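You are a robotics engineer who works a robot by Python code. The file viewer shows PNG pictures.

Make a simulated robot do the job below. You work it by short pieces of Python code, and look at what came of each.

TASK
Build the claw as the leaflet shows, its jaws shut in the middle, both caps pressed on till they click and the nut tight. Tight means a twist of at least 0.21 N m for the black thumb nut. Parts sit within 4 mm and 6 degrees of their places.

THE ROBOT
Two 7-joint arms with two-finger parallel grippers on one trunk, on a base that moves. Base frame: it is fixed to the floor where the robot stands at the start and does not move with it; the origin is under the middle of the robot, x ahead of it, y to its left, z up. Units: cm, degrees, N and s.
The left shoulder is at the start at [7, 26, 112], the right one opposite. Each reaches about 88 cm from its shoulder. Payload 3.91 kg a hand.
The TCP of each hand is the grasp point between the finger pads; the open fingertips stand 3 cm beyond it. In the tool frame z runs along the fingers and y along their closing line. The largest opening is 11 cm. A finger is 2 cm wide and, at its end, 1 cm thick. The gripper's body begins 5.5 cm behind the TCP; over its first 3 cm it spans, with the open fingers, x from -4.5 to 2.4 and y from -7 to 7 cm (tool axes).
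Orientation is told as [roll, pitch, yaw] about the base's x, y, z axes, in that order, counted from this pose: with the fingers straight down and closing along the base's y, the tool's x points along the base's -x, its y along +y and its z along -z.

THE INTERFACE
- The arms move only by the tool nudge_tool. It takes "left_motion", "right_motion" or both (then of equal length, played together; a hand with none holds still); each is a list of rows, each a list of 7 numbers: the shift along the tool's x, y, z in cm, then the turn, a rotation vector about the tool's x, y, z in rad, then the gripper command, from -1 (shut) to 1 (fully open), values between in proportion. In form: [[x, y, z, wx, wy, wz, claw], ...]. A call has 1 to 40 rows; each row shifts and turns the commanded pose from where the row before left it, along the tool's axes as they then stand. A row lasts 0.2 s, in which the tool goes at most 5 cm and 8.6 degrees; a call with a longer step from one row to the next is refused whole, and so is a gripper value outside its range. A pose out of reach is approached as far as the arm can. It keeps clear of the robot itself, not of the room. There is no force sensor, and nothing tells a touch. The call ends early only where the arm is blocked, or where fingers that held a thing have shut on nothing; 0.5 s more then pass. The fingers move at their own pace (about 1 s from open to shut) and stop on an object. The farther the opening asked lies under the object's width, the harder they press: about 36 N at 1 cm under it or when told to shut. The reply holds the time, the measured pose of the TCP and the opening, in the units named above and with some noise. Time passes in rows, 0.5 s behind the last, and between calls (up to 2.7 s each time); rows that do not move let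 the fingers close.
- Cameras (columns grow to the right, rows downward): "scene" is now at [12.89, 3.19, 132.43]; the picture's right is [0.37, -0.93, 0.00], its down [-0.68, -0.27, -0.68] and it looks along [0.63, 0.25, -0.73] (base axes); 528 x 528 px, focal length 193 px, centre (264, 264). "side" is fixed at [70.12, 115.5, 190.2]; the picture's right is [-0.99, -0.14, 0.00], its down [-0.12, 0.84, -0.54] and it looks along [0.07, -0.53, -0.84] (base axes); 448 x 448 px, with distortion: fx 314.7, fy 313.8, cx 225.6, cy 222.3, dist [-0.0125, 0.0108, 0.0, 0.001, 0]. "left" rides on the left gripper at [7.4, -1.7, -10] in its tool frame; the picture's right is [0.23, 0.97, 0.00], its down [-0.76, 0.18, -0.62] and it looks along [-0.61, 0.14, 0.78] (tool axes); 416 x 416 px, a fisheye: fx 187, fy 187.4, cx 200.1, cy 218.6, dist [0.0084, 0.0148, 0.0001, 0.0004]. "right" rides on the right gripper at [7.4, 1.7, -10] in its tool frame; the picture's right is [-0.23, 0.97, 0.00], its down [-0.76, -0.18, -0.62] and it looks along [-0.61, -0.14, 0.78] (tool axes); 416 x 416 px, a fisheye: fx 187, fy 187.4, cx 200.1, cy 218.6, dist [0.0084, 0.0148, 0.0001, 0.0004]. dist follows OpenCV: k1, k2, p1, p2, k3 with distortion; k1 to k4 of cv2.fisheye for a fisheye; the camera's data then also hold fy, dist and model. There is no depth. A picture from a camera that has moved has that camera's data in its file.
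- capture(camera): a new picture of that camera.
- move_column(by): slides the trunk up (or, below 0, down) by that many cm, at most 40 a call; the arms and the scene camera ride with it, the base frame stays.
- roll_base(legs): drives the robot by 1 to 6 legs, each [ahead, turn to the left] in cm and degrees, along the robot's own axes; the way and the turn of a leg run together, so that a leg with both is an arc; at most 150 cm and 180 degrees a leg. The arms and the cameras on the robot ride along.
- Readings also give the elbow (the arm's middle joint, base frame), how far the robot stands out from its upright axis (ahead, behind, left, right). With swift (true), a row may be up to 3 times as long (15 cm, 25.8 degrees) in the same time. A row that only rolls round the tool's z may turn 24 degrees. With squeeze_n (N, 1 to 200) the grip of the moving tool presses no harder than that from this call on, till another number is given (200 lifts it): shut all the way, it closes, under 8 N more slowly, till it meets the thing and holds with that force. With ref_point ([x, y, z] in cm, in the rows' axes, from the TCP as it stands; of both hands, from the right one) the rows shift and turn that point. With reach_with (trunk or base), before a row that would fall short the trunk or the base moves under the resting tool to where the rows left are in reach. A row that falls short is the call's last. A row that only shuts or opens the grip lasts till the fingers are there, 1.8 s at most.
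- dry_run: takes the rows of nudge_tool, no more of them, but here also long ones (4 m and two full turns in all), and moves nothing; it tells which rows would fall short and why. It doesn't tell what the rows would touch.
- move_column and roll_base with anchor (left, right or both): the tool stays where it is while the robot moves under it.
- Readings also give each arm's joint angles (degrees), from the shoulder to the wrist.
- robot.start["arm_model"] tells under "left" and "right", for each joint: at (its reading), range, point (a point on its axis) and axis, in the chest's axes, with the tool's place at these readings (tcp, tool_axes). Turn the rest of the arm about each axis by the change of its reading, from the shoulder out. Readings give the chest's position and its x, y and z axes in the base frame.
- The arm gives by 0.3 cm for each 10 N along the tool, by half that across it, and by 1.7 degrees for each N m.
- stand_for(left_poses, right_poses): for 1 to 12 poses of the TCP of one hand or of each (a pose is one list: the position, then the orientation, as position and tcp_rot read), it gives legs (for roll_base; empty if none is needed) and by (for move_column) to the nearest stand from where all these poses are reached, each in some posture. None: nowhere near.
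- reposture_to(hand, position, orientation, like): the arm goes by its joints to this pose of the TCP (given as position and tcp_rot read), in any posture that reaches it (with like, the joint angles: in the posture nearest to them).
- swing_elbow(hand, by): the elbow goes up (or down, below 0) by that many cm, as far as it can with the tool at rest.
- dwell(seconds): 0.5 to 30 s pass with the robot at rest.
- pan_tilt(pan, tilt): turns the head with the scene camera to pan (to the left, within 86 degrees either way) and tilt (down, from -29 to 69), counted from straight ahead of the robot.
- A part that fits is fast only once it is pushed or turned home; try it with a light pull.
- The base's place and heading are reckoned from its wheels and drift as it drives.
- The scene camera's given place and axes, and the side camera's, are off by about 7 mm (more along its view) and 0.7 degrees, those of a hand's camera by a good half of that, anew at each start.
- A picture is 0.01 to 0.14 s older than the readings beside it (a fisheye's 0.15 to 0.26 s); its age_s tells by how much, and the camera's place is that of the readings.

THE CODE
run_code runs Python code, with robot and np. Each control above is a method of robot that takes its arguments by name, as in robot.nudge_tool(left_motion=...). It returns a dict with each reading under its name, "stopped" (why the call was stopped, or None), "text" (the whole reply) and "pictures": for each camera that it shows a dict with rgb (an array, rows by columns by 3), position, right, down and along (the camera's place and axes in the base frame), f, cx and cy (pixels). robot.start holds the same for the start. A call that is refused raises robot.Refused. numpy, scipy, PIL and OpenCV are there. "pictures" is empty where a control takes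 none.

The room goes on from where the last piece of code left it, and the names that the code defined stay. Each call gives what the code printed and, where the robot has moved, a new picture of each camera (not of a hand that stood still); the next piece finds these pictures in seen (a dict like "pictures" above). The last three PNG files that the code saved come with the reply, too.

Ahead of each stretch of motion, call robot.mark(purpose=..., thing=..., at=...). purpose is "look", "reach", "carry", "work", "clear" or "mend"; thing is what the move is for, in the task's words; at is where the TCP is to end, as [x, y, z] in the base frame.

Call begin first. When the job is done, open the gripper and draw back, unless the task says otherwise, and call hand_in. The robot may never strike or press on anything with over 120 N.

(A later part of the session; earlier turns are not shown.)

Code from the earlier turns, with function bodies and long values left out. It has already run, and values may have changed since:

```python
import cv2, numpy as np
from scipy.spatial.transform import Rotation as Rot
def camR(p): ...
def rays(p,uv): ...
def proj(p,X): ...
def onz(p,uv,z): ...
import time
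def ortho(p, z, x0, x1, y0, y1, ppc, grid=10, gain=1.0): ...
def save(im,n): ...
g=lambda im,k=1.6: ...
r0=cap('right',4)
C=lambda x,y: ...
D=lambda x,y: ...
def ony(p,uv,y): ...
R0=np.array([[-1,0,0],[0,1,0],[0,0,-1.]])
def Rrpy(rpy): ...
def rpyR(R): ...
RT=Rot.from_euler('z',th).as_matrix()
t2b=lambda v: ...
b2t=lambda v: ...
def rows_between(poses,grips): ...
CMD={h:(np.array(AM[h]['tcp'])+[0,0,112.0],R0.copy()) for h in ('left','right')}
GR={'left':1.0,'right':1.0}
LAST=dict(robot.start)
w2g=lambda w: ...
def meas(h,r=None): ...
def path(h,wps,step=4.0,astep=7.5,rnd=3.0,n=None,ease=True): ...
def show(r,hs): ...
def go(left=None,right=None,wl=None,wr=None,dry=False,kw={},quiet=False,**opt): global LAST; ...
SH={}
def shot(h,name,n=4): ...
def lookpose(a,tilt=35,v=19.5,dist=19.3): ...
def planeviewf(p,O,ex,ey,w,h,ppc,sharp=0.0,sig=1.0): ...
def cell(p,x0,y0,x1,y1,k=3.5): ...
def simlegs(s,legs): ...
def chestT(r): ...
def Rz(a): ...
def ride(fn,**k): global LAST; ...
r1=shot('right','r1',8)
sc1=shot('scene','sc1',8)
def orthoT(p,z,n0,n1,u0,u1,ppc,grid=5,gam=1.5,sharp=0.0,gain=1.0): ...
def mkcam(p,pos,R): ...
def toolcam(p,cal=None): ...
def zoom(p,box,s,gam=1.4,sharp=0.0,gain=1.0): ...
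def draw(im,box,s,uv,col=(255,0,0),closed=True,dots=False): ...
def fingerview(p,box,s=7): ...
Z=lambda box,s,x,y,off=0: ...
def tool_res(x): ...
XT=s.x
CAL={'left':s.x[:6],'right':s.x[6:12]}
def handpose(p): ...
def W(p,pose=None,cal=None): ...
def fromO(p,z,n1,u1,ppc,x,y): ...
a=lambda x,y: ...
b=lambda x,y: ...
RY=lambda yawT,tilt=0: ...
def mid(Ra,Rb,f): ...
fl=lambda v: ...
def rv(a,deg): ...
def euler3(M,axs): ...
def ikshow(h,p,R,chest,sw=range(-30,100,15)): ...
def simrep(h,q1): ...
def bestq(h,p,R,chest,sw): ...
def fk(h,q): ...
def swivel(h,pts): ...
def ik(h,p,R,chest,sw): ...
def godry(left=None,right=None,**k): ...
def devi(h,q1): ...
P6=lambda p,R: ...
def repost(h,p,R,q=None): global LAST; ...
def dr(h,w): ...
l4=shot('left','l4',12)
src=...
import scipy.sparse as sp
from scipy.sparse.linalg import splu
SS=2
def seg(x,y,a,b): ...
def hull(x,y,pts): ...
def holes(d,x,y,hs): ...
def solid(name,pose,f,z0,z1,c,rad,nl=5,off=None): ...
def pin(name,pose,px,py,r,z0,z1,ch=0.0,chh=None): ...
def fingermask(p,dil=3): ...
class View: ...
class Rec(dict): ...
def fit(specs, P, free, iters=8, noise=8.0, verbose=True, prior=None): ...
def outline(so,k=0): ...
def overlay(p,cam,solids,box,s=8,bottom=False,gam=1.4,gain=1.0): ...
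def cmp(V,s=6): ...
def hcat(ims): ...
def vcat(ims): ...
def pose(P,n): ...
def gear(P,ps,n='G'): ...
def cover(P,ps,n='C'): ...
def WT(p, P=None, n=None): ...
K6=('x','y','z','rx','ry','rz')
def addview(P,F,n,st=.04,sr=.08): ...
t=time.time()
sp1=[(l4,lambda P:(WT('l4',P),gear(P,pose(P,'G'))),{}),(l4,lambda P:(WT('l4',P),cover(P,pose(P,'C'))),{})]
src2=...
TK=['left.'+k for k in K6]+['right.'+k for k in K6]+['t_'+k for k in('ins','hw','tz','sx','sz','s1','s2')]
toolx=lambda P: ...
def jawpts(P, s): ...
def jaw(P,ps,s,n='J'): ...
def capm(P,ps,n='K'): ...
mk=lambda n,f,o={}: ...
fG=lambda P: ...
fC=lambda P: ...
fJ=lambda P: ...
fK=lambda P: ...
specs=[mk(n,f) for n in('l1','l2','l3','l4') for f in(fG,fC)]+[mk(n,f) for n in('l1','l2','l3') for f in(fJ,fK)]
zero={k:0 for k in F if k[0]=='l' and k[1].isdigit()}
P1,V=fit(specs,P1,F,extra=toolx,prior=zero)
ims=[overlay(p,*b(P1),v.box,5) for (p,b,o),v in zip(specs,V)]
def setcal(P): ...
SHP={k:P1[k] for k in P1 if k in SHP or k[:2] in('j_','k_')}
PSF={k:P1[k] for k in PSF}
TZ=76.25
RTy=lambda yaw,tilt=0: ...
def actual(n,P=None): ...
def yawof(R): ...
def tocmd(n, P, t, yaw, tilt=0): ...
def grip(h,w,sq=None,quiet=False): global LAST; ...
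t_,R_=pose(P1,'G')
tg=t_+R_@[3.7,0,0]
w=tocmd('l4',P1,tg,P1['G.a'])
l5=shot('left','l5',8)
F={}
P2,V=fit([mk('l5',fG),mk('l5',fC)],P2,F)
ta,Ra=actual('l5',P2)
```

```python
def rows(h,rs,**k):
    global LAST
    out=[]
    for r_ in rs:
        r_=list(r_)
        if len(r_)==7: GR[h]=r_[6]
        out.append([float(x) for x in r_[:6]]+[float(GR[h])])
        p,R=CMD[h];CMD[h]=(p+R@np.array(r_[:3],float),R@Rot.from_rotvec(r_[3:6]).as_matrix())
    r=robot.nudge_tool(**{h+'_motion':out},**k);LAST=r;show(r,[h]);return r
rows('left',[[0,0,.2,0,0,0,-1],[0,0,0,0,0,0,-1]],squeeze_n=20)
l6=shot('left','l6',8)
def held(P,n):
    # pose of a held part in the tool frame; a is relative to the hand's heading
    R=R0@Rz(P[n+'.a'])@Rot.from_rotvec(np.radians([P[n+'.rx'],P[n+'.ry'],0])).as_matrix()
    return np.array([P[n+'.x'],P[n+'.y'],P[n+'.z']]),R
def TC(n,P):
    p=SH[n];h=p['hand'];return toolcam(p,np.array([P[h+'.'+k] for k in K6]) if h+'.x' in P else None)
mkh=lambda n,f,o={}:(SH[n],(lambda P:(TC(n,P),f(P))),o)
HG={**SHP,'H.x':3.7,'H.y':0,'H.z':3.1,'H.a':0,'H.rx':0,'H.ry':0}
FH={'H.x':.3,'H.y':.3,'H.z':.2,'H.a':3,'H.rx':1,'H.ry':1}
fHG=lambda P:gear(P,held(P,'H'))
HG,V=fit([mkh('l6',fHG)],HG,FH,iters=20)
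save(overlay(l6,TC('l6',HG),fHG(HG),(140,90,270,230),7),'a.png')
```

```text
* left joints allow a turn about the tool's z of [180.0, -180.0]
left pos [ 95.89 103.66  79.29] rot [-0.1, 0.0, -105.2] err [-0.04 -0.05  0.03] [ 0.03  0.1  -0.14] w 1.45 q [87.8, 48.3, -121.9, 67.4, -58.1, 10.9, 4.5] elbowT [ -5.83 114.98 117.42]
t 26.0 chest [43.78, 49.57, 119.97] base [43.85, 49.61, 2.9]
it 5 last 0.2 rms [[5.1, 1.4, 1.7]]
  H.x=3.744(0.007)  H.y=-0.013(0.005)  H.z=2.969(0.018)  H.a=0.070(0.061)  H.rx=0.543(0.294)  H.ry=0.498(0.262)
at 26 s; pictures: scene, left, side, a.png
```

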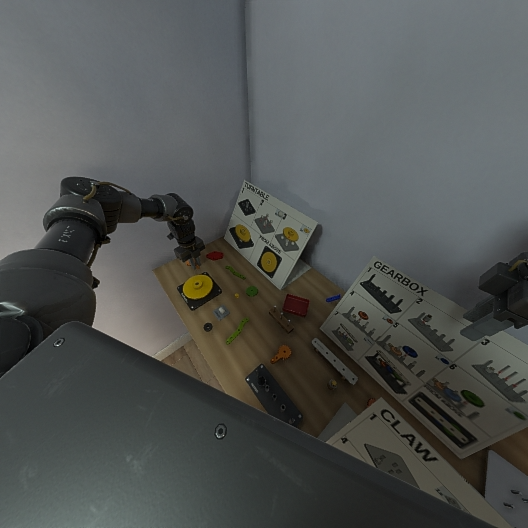

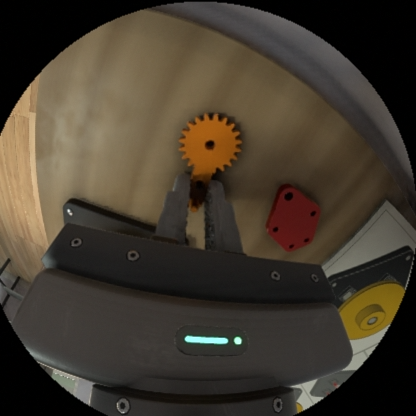

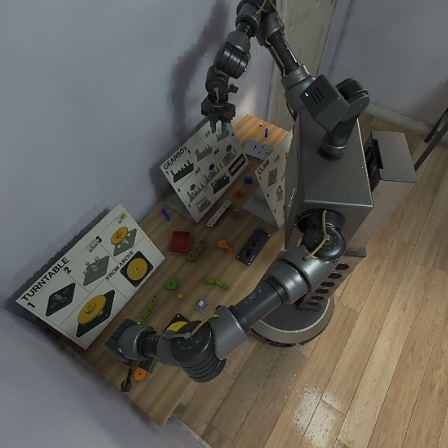

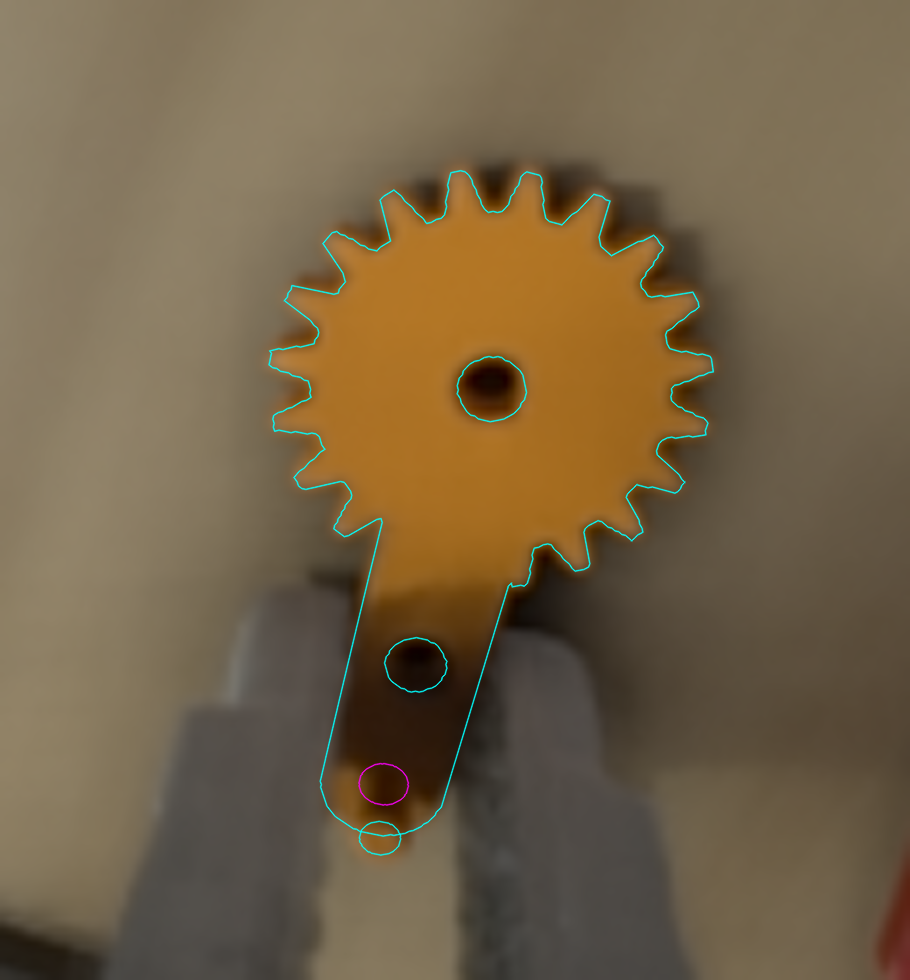

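```python
def here(h): return b2t(CMD[h][0]),yawof(RT.T@CMD[h][1])
p_,y_=here('left')
w=[(t2b(p_+[0,0,4]),RY(y_)),(t2b([14,120,94]),RY(y_-25)),(t2b([21,103,108]),RY(-170)),(t2b([29.5,84,110]),RY(-250))]
robot.mark(purpose='carry',thing='orange gear arm',at=fl(t2b([36,22,84])))
godry(w,rnd=8,astep=8.3,step=4.5)
l7=shot('left','l7',4)
_,V=fit([mkh('l7',fHG)],HG,FH,iters=20)
save(orthoT(W(l7),76.6,25,58,60,100,28,5),'a.png')
```

```text
* left joints allow a turn about the tool's z of [80.0, -270.0]
left pos [ 92.56  60.2  110.04] rot [-0.2, 0.2, 83.1] err [-0.04 -0.09  0.04] [-0.22 -0.17 -0.2 ] w 1.32 q [128.5, 9.3, -116.0, 102.1, -63.0, 33.0, -97.8] elbowT [  8.69  96.17 142.53]
t 31.5 chest [43.78, 49.57, 119.96] base [43.85, 49.61, 2.9]
it 6 last 0.1 rms [[5.7, 1.6, 2.0]]
  H.x=3.753(0.006)  H.y=0.013(0.005)  H.z=3.042(0.016)  H.a=-0.373(0.068)  H.rx=-0.571(0.330)  H.ry=-0.073(0.221)
at 31 s; pictures: scene, left, side, a.png
```

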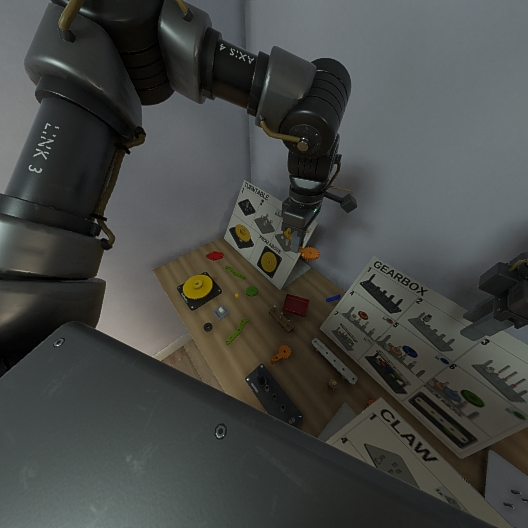

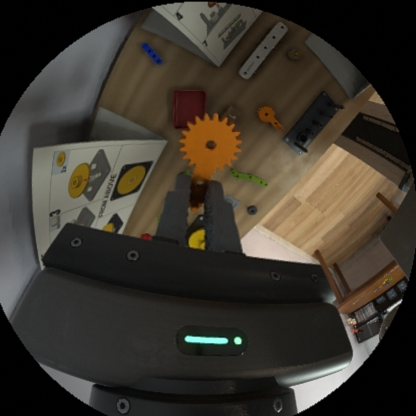

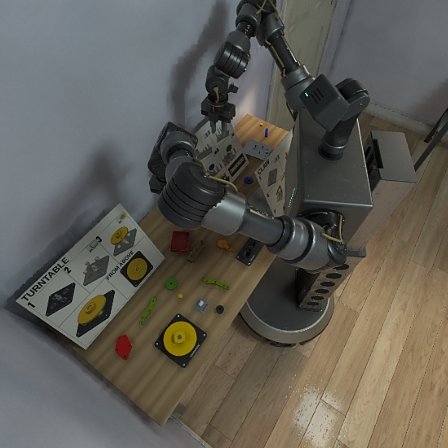

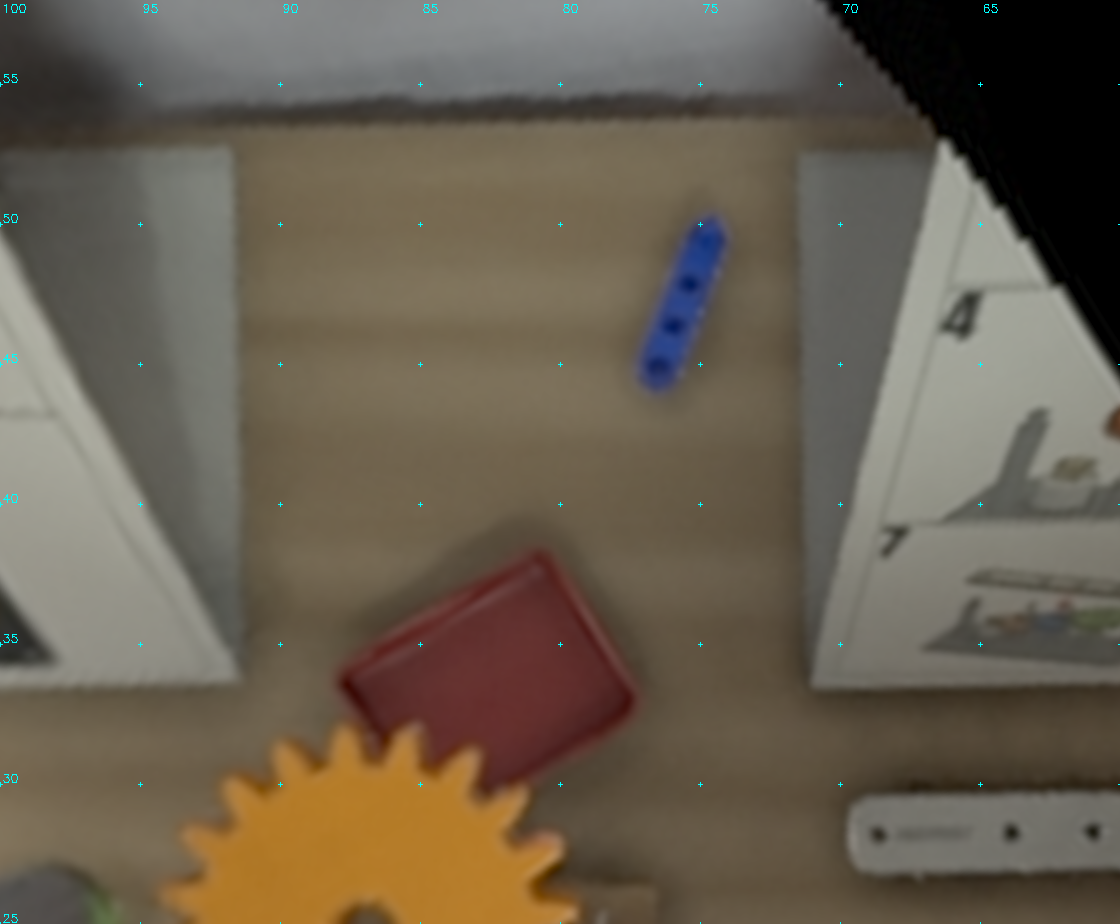

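```python
r=ride(robot.roll_base,legs=[[0,-75]])
l8=shot('left','l8',8)
save(orthoT(W(l8),76.8,18,55,-3,45,28,5),'a.png')
```

```text
left pos [ 66.78   5.26 110.01] rot [0.1, 0.0, 8.4] err [-0.15  0.02  0.01] [ 0.1   0.01 -0.09] w 1.32 q [128.6, 9.0, -116.1, 101.7, -63.4, 33.5, -97.9] elbowT [ 37.55  46.43 142.38]
right pos [ 31.94   4.85 111.87] rot [0.1, 0.4, -1.6] err [-0.18  0.17 -0.13] [ 0.11  0.4  -0.09] w 2.95 q [-42.0, 141.7, 66.0, 132.9, -70.6, 32.2, 111.8] elbowT [-22.4   -1.56 142.57]
t 35.3 chest [43.8, 49.55, 119.96] base [43.82, 49.76, -72.1]
[[0.3109, -0.9504, -0.0002], [0.9504, 0.3109, -0.0003], [0.0003, -0.0001, 1.0]] -71.8857635852168 T [ -9.27  52.48 119.96] -45.18576358521679
at 35 s; pictures: scene, right, left, side, a.png
```

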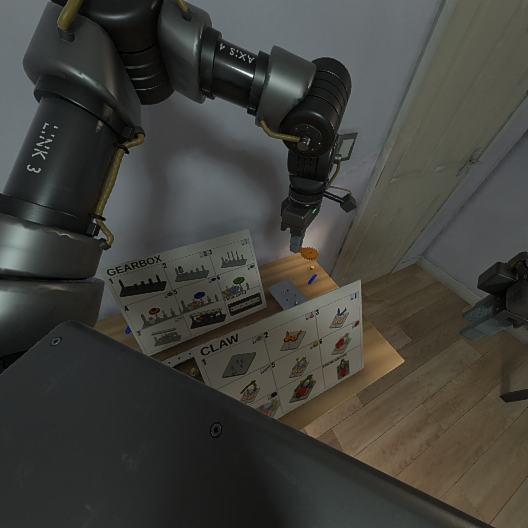

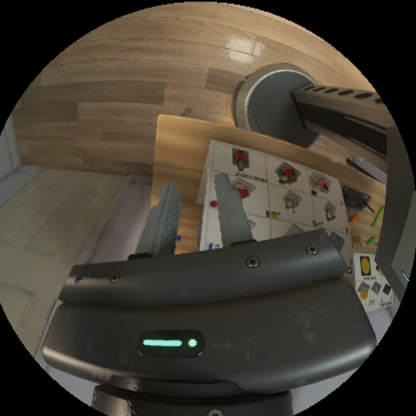

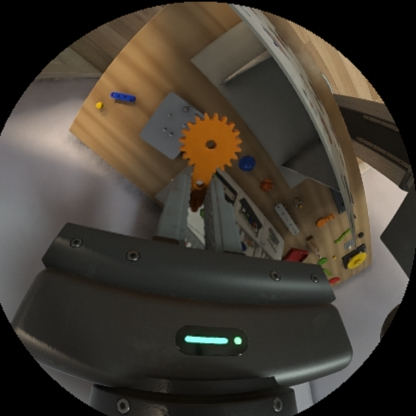

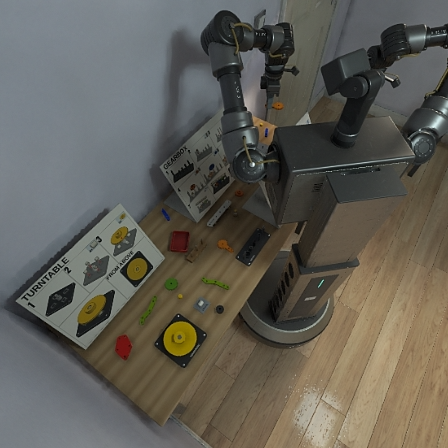

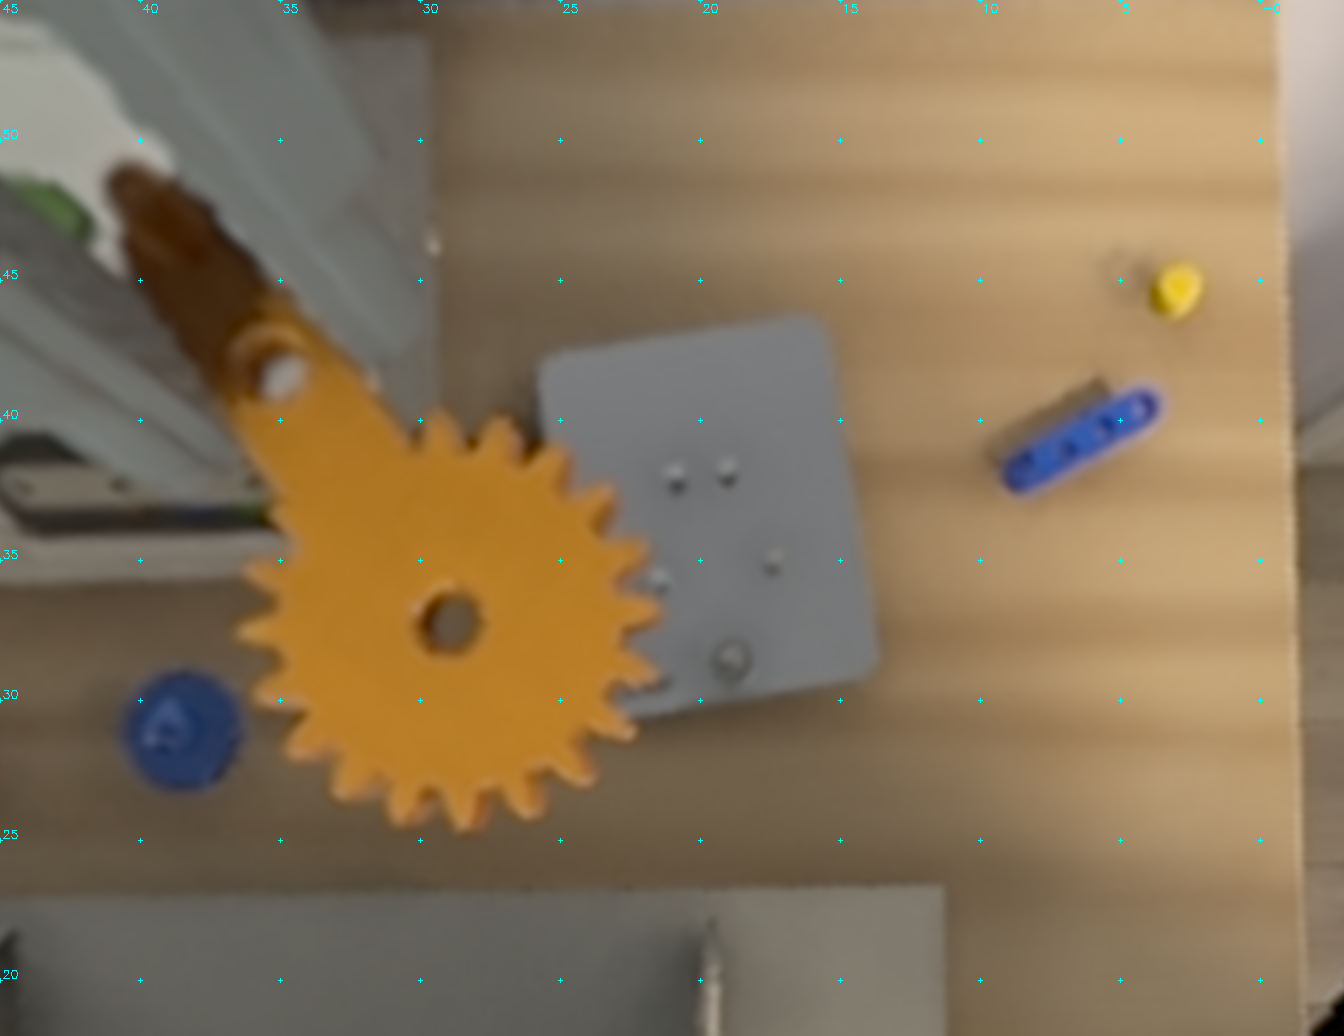

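```python
sc2=shot('scene','sc2',6)
w=[(t2b([36.5,22.5,100]),RY(34.5)),(t2b([37.3,23.3,85.5]),RY(34.5))]
robot.mark(purpose='carry',thing='orange gear arm',at=fl(w[-1][0]))
godry(w,rnd=6)
l9=shot('left','l9',12)
save(orthoT(W(l9),76.9,27,46,10,32,55,1,sharp=.5),'a.png')
save(zoom(sc2,(255,50,375,270),5,gam=2),'b.png')
save(zoom(l9,(110,60,270,220),7,sharp=.5),'c.png')
```

```text
* left joints allow a turn about the tool's z of [70.0, -290.0]
left pos [72.16  2.75 85.51] rot [0.0, -0.2, 7.9] err [-0.13  0.19  0.01] [ 0.03 -0.2   0.1 ] w 1.32 q [100.4, 9.9, -127.0, 92.0, -54.8, 9.1, -108.7] elbowT [ 43.37  42.36 125.1 ]
t 37.3 chest [43.7, 49.56, 120.14] base [43.82, 49.77, -72.0]
at 37 s; pictures: scene, left, side, a.png, b.png, c.png
```

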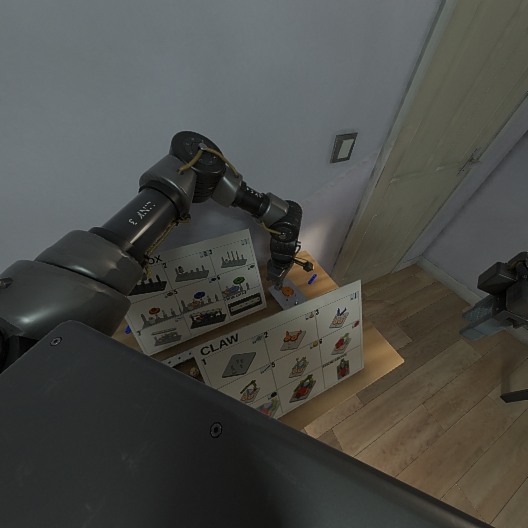

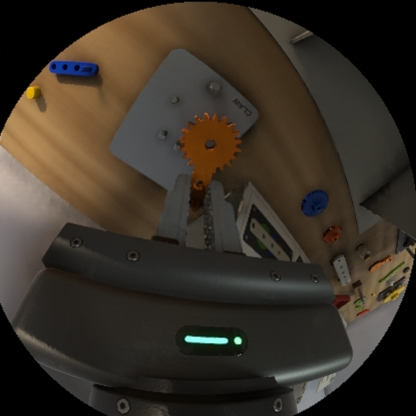

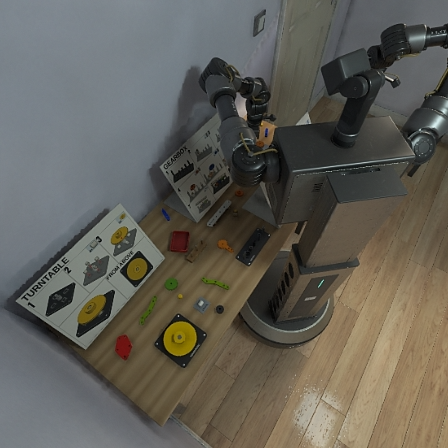

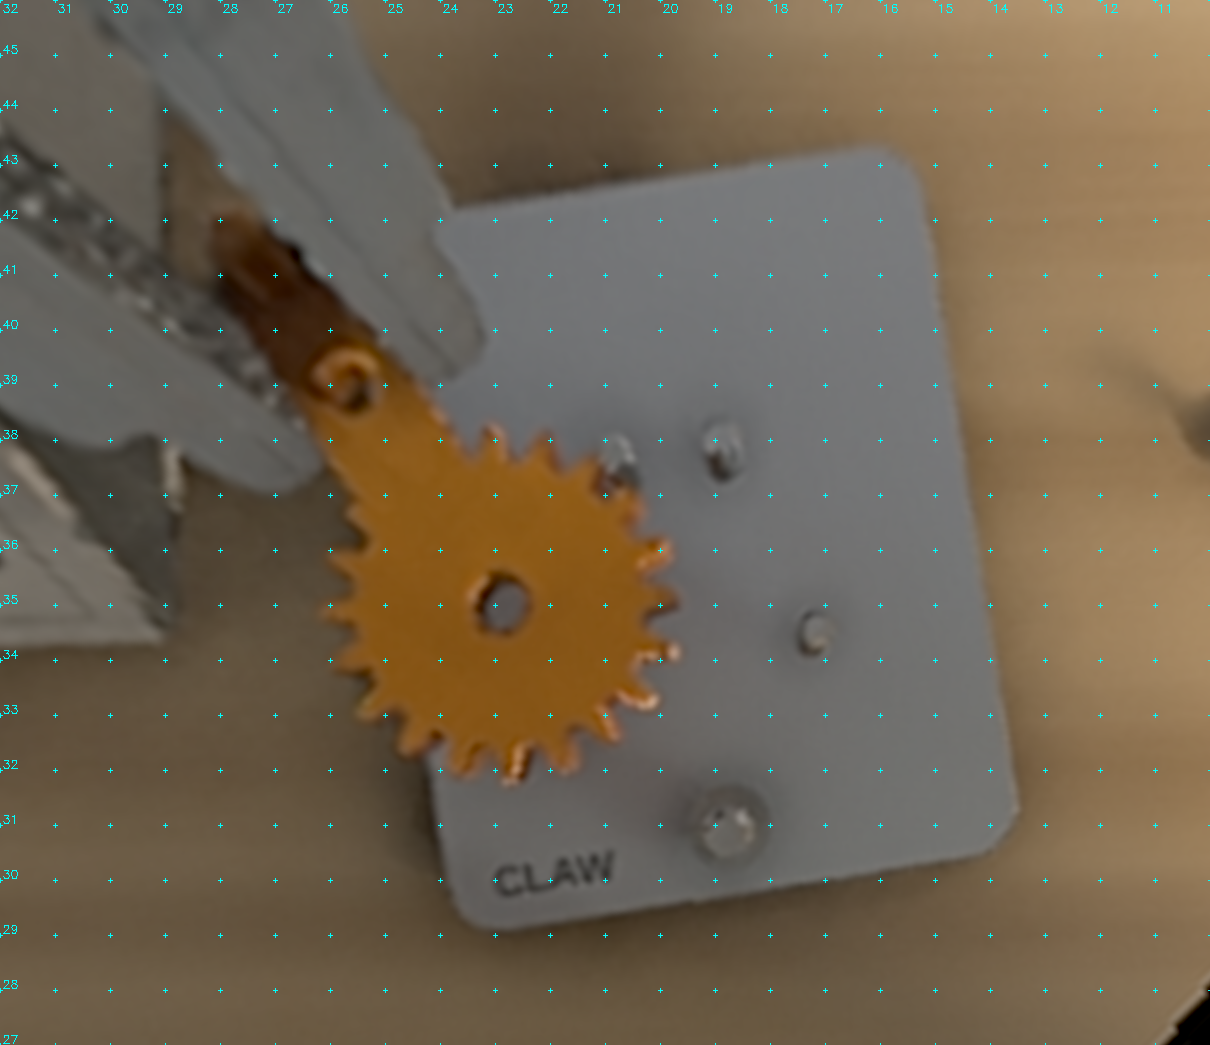

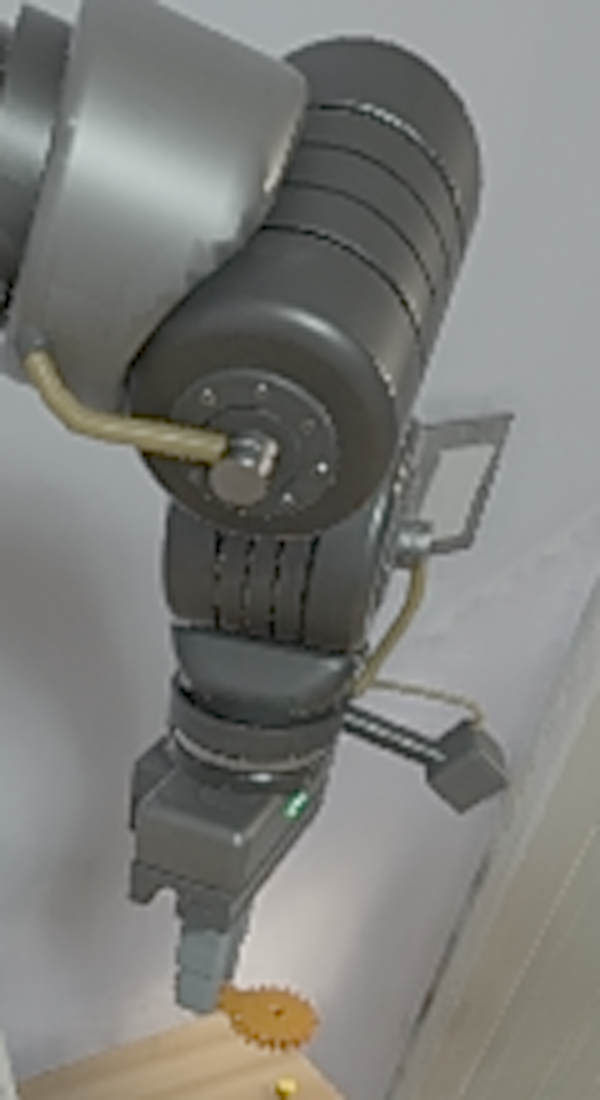

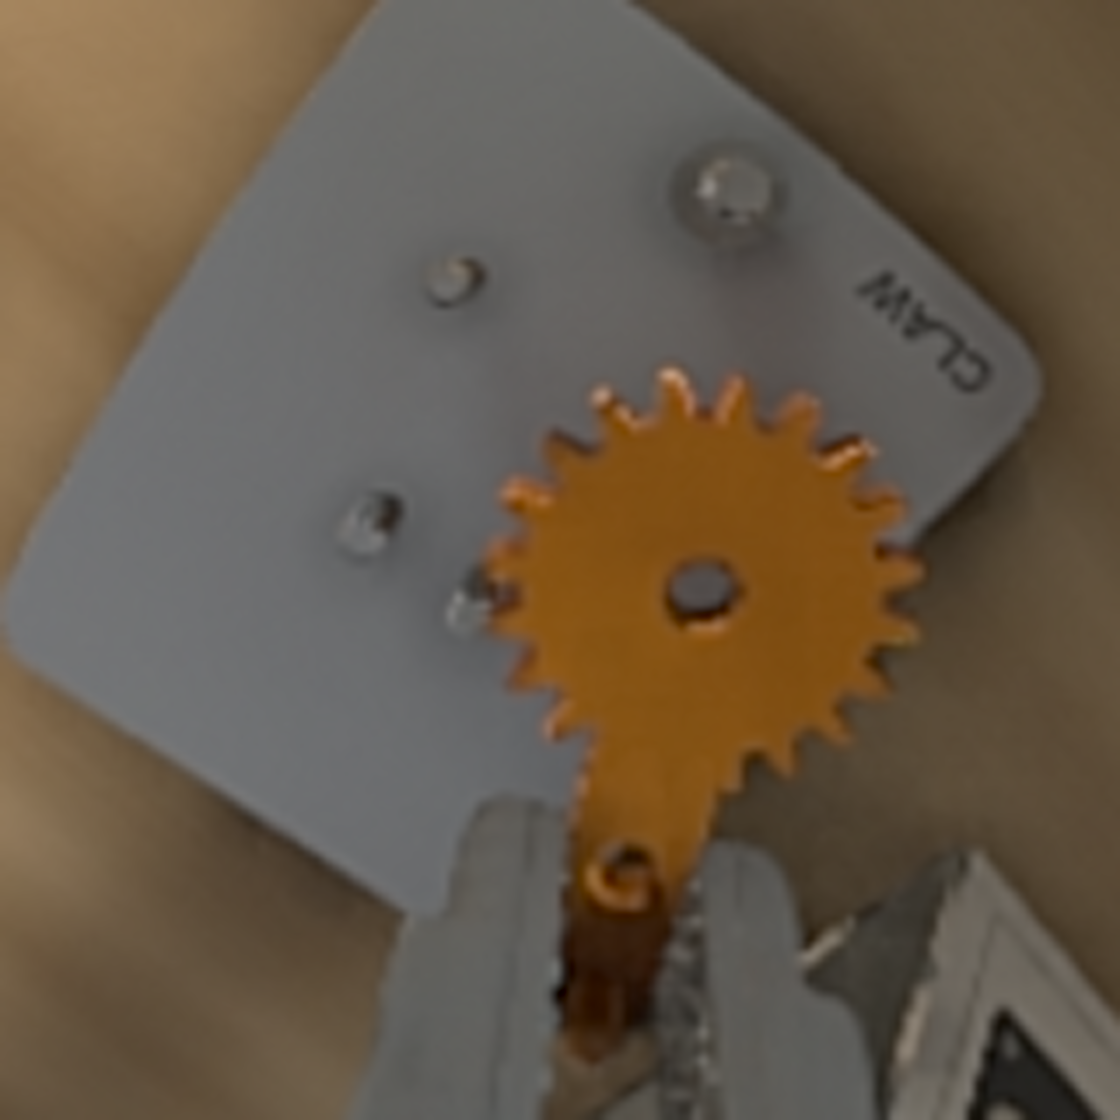

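```python
def plate(P,ps,n='B',body=True):
    gy,lx,ly,sx,x0,x1,hw,cr,T,pr,ph,ch=[P[k] for k in('gy','lx','ly','sx','b_x0','b_x1','b_hw','b_cr','b_T','b_pr','b_ph','b_ch')]
    def f(x,y):
        qx=np.abs(x-(x0+x1)/2)-((x1-x0)/2-cr);qy=np.abs(y)-(hw-cr)
        return np.hypot(np.maximum(qx,0),np.maximum(qy,0))+np.minimum(np.maximum(qx,qy),0)-cr
    # origin: between the gear pins, on the plate's top
    out=[pin(n+'stud',ps,sx,0,P['b_sr'],P['b_dh'],P['b_sh'],ch,.15)]+[pin(n+'p%d'%i,ps,x,y,pr,0,ph,ch,.15) for i,(x,y) in enumerate([(0,gy),(0,-gy),(lx,ly),(lx,-ly)])]
    return out+[pin(n+'ped',ps,sx,0,P['b_dr'],0,P['b_dh']),solid(n+'b',ps,f,-T,0,((x0+x1)/2,0),8.3)]
def link(P,ps,n='L'):
    L,w,hr,T=P['g_L'],P['l_w'],P['g_hr'],P['l_T']
    f=lambda x,y:holes(seg(x,y,(0,0),(L,0))-w,x,y,[(L*i/3,0,hr) for i in range(3)])
    return [pin(n+'pin',ps,L,0,P['l_pr'],T,T+P['l_pl'],P['g_ch'],.15),solid(n+'b',ps,f,0,T,(L/2,0),3.2)]
SHP.update(b_x0=-4.3,b_x1=8.7,b_hw=5.25,b_cr=.8,b_T=.6,b_pr=.27,b_ph=1.6,b_ch=.05,b_sr=.38,b_dh=.75,b_sh=2.3,b_dr=.7,l_w=.7,l_T=.7,l_pr=.27,l_pl=1.5)
P3={**HG,**SHP,'B.x':34.0,'B.y':19.3,'B.z':76.9,'B.a':9.3,'L.x':40.4,'L.y':4.4,'L.a':120,'tz':76.25,'K.x':44.4,'K.y':3.3}
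def mkw(n,f,fh=None,o={}):
    def b(P):
        cam=WT(n,P);so=f(P)
        if fh:
            t,R=actual(n,P);so=[{**s,'t':t+R@s['t'],'R':R@s['R']} for s in fh(P)]+so
        return cam,so
    return (SH[n],b,o)
fB=lambda P:plate(P,pose(P,'B'));fL=lambda P:link(P,pose(P,'L'))
save(hcat([orthoT(W(l9),76.9,35,47,0,12,55,1,sharp=.5),orthoT(W(r1),76.9,28,43,12,27,44,1,sharp=.5)]),'a.png')
save(hcat([zoom(sc1,(488,470,528,520),12,sharp=.3),zoom(sc2,(265,275,310,315),12,gam=2),zoom(r0,(315,192,350,225),12)]),'c.png')
s9=mkw('l9',fB,fHG)
F={'B.x':1,'B.y':1,'B.a':3,'b_x0':.2,'b_x1':.2,'b_hw':.2,'b_cr':.2,**FH}
P3,V=fit([s9],P3,F,iters=15)
save(overlay(l9,*s9[1](P3),(100,40,270,220),6),'b.png')
```

```text
it 5 last 0.2 rms [[4.4, 1.1, 1.1]]
  B.x=34.018(0.010)  B.y=19.197(0.006)  B.a=9.003(0.086)  b_x0=-4.303(0.012)  b_x1=8.746(0.015)  b_hw=5.240(0.008)  b_cr=0.979(0.044)  H.x=3.738(0.010)  H.y=0.015(0.006)  H.z=3.121(0.030)  H.a=0.001(0.117)  H.rx=1.373(0.456)  H.ry=0.233(0.410)
at 37 s; pictures: a.png, c.png, b.png
```

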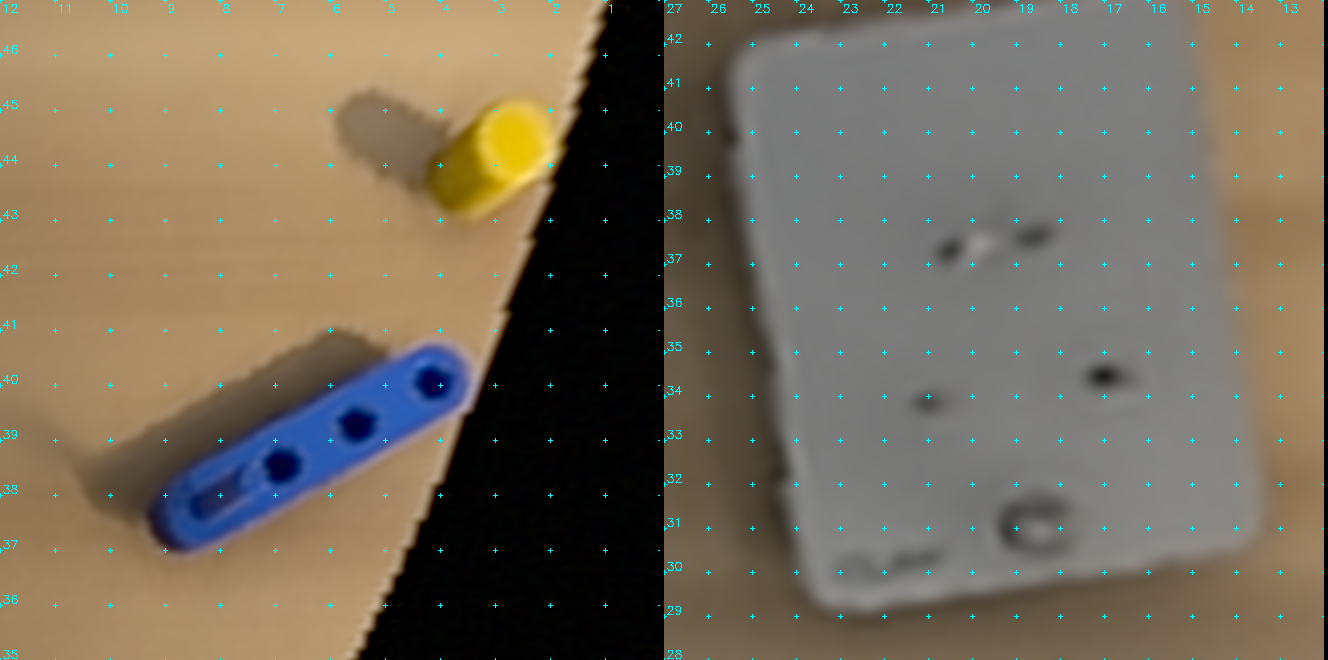

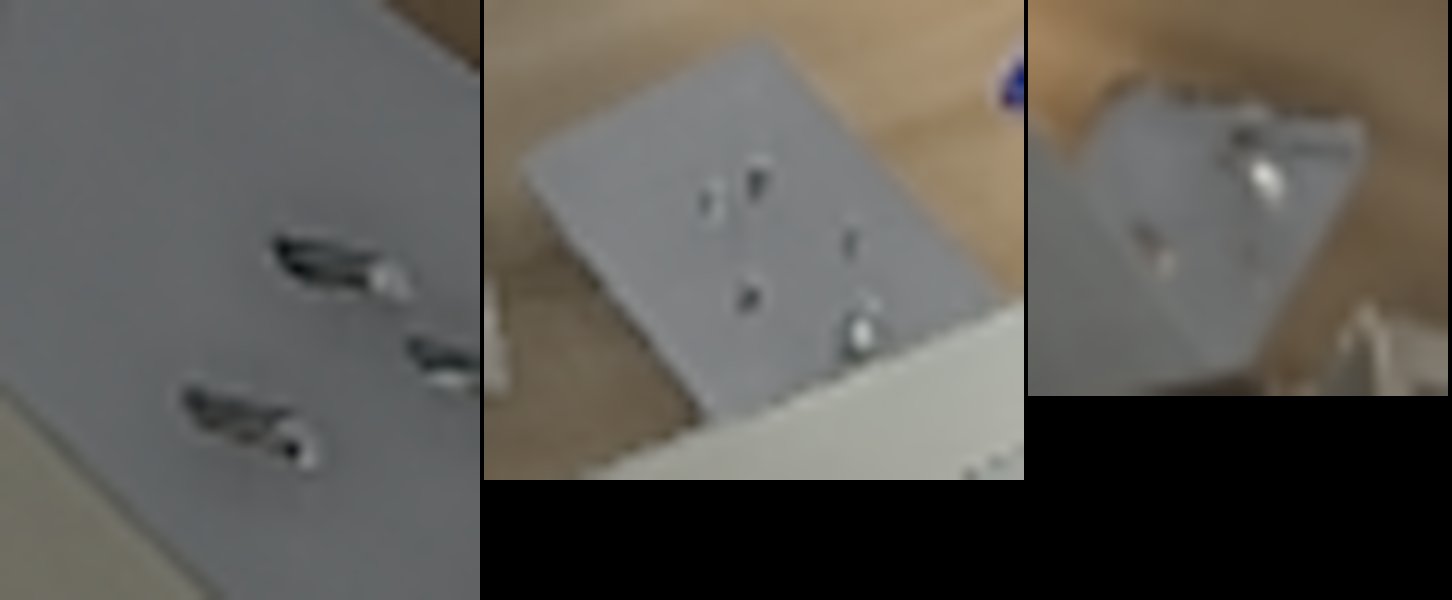

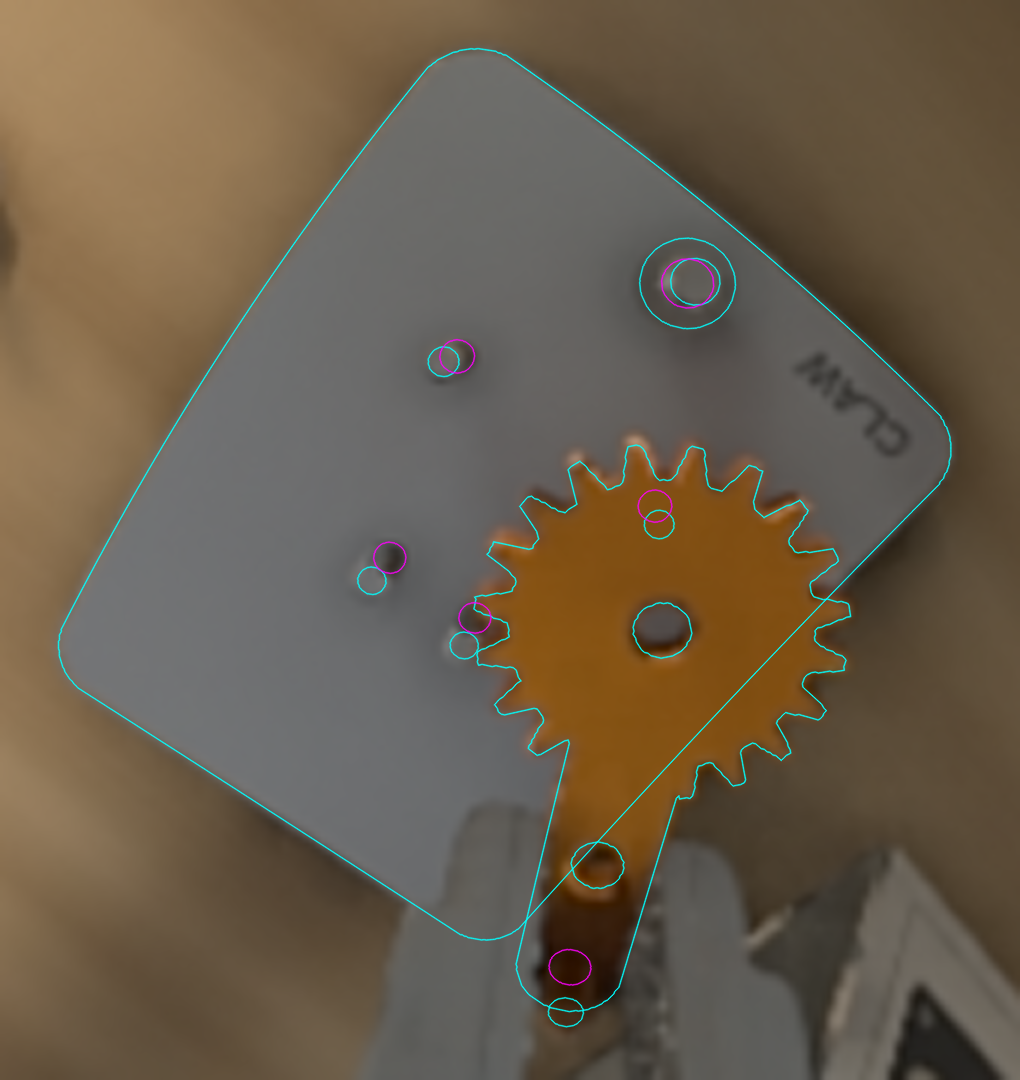

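```python
for base_,tip_ in (((192,403),(300,440)),((283,255),(388,278))):
    b_=onz(sc1,Z((488,470),12,*base_),76.9)[0];d=rays(sc1,Z((488,470),12,*tip_))[0];o=sc1['position']
    t=(b_[:2]-o[:2])@d[:2]/(d[:2]@d[:2]);print('pin height',(o+t*d)[2]-76.9)
P3.update({'L.x':40.05,'L.y':4.1,'L.a':118,'K.x':44.1,'K.y':3.1})
P3,V=fit([mk('l9',fL),mk('l9',fK)],P3,{'L.x':1,'L.y':1,'L.a':3,'K.x':1,'K.y':1},iters=12)
F={};addview(P3,F,'l8',.1,.2)
s8=mkw('l8',fB,fHG,dict(use=['B']));s9=mkw('l9',fB,fHG,dict(use=['B']))
P3,V=fit([s8,mk('l8',fL),mk('l8',fK)],P3,F,iters=12)
F={k:1 for k in('B.x','B.y','B.z','B.a','L.x','L.y','L.a','K.x','K.y','tz')};F.update({k:.1 for k in SHP if k[:2] in('b_','l_')});F['l_pl']=.3;F['b_ph']=.2
for n in('l8','l9'): addview(P3,F,n,.05,.08)
zero=lambda F:{k:0 for k in F if k[0] in 'lr' and k[1].isdigit()}
specs=[s8,s9]+[mk(n,f) for n in('l8','l9') for f in(fL,fK)]
P3,V=fit(specs,P3,F,iters=15,prior=zero(F))
save(hcat([overlay(p,*b(P3),v.box,7) for (p,b,o),v in zip(specs,V)][2:]),'b.png')
```

```text
pin height 1.9054380440827288
pin height 1.9075116961050185
it 4 last 0.2 rms [[4.8, 1.1, 1.4], [7.8, 1.4, 2.4]]
  L.x=40.036(0.010)  L.y=4.134(0.008)  L.a=118.086(0.180)  K.x=44.107(0.022)  K.y=2.996(0.012)
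it 7 last 0.2 rms [[3.0, 0.5, 0.9], [8.9, 1.6, 2.4], [11.3, 1.5, 2.6]]
  l8.x=-0.029(0.043)  l8.y=-0.054(0.049)  l8.z=-0.063(0.050)  l8.rx=-0.163(0.080)  l8.ry=0.550(0.075)  l8.rz=0.008(0.063)
it 10 last 0.2 rms [[3.0, 0.5, 0.9], [4.2, 0.9, 0.9], [8.3, 1.4, 2.2], [10.8, 1.3, 2.3], [4.0, 1.0, 1.6], [7.5, 1.3, 2.2]]
  B.x=34.159(0.026)  B.y=19.240(0.027)  B.z=76.852(0.079)  B.a=9.031(0.094)  L.x=40.233(0.033)  L.y=4.109(0.037)  L.a=118.452(0.166)  K.x=44.367(0.047)  K.y=2.864(0.045)  tz=76.054(0.081)  b_x0=-4.327(0.017)  b_x1=8.777(0.038)  b_hw=5.260(0.019)  b_cr=0.991(0.044)  b_T=0.618(0.099)  b_pr=0.282(0.012)  b_ph=1.635(0.084)  b_ch=0.012(0.010)  b_sr=0.377(0.016)  b_dh=0.751(0.097)  b_sh=2.291(0.096)  b_dr=0.744(0.021)  l_w=0.673(0.006)  l_T=0.777(0.023)  l_pr=0.244(0.018)  l_pl=1.481(0.098)  l8.x=-0.111(0.033)  l8.y=-0.052(0.035)  l8.z=-0.015(0.044)  l8.rx=-0.089(0.053)  l8.ry=0.185(0.054)  l8.rz=-0.057(0.059)  l9.x=0.119(0.023)  l9.y=0.048(0.027)  l9.z=0.032(0.038)  l9.rx=0.006(0.066)  l9.ry=-0.019(0.073)  l9.rz=0.046(0.055)
at 37 s; pictures: b.png
```

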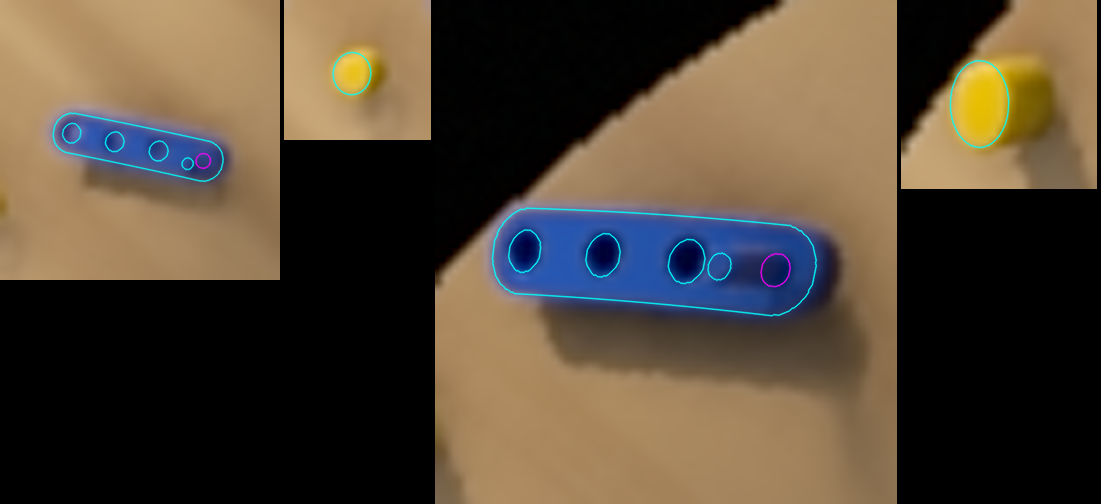

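```python
P3.update({'H.x':3.745,'H.y':.008,'H.z':3.07,'H.a':-.1,'H.rx':0,'H.ry':0,'b_ph':1.75,'b_ch':.05})
def handfor(P,xyz,ang,hn='H',bn='B',pt=(0,0,0)):
    # hand pose (table frame) that puts point pt of the held part at plate coordinates xyz, its axis at angle ang
    tb,Rb=pose(P,bn);X=tb+Rb@np.asarray(xyz,float);yaw=P[bn+'.a']+ang-P[hn+'.a'];th_,Rh=held(P,hn)
    return X-RTy(yaw)@(th_+Rh@np.asarray(pt,float)),yaw
def rel(P,n,hn='H',bn='B',pt=(0,0,0)):
    t,R=actual(n,P);th_,Rh=held(P,hn);tb,Rb=pose(P,bn)
    return Rb.T@(t+R@(th_+Rh@np.asarray(pt,float))-tb),Rot.from_matrix(Rb.T@R@Rh).as_euler('xyz',degrees=True)
TH=25.0
tg,yw=handfor(P3,[0,P3['gy'],2.25],TH);w=tocmd('l9',P3,tg,yw);print(tg,yw)
robot.mark(purpose='carry',thing='orange gear arm',at=fl(w[0]))
godry([w],step=2)
l10=shot('left','l10',12)
F={};addview(P3,F,'l10',.1,.15);s10=mkw('l10',fB,fHG,dict(use=['B']))
P3,V=fit([s10],P3,F,iters=15)
print(rel(P3,'l10'))
F={k:1 for k in('B.x','B.y','B.z','B.a')};F.update({k:.1 for k in('b_x0','b_x1','b_hw','b_cr','b_ph','b_pr')})
for n in('l8','l9','l10'): addview(P3,F,n,.05,.08)
P3,V=fit([s8,s9,s10],P3,F,iters=15,prior=zero(F))
print(rel(P3,'l10'))
save(hcat([overlay(l10,*s10[1](P3),(130,50,260,200),6,gain=1.3),zoom(l10,(130,50,260,200),6,sharp=.5,gain=1.3)]),'a.png')
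```

```text
[36.95 23.32 82.17] 34.13083441373535
  * left joints allow a turn about the tool's z of [70.0, -290.0]
left pos [71.87  2.59 82.26] rot [0.1, -0.2, 7.3] err [-0.09  0.07  0.17] [ 0.12 -0.19  0.02] w 1.32 q [96.5, 8.6, -128.2, 88.7, -53.1, 7.2, -110.4] elbowT [ 42.61  41.86 122.27]
t 38.4 chest [43.73, 49.56, 120.14] base [43.82, 49.77, -72.0]
it 6 last 0.2 rms [[4.8, 0.8, 0.8]]
  l10.x=-0.010(0.011)  l10.y=0.133(0.013)  l10.z=-0.016(0.012)  l10.rx=0.007(0.114)  l10.ry=0.005(0.085)  l10.rz=0.079(0.066)
(array([0.01, 1.91, 2.22]), array([ 0.07, -0.19, 25.04]))
it 4 last 0.3 rms [[3.0, 0.5, 0.8], [4.2, 1.0, 1.0], [4.8, 0.8, 0.8]]
  B.x=34.177(0.018)  B.y=19.211(0.019)  B.z=76.866(0.053)  B.a=8.959(0.074)  b_x0=-4.348(0.011)  b_x1=8.765(0.026)  b_hw=5.259(0.013)  b_cr=1.019(0.031)  b_ph=1.715(0.047)  b_pr=0.303(0.006)  l8.x=-0.097(0.033)  l8.y=-0.074(0.035)  l8.z=-0.030(0.047)  l8.rx=-0.101(0.059)  l8.ry=0.148(0.056)  l8.rz=-0.050(0.074)  l9.x=0.120(0.018)  l9.y=0.014(0.022)  l9.z=0.049(0.032)  l9.rx=-0.005(0.074)  l9.ry=-0.030(0.069)  l9.rz=0.006(0.067)  l10.x=-0.007(0.017)  l10.y=0.097(0.020)  l10.z=0.004(0.032)  l10.rx=0.009(0.072)  l10.ry=0.001(0.071)  l10.rz=0.021(0.067)
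(array([-0.01,  1.91,  2.23]), array([ 0.07, -0.19, 25.05]))
at 38 s; pictures: scene, left, side, a.png
```

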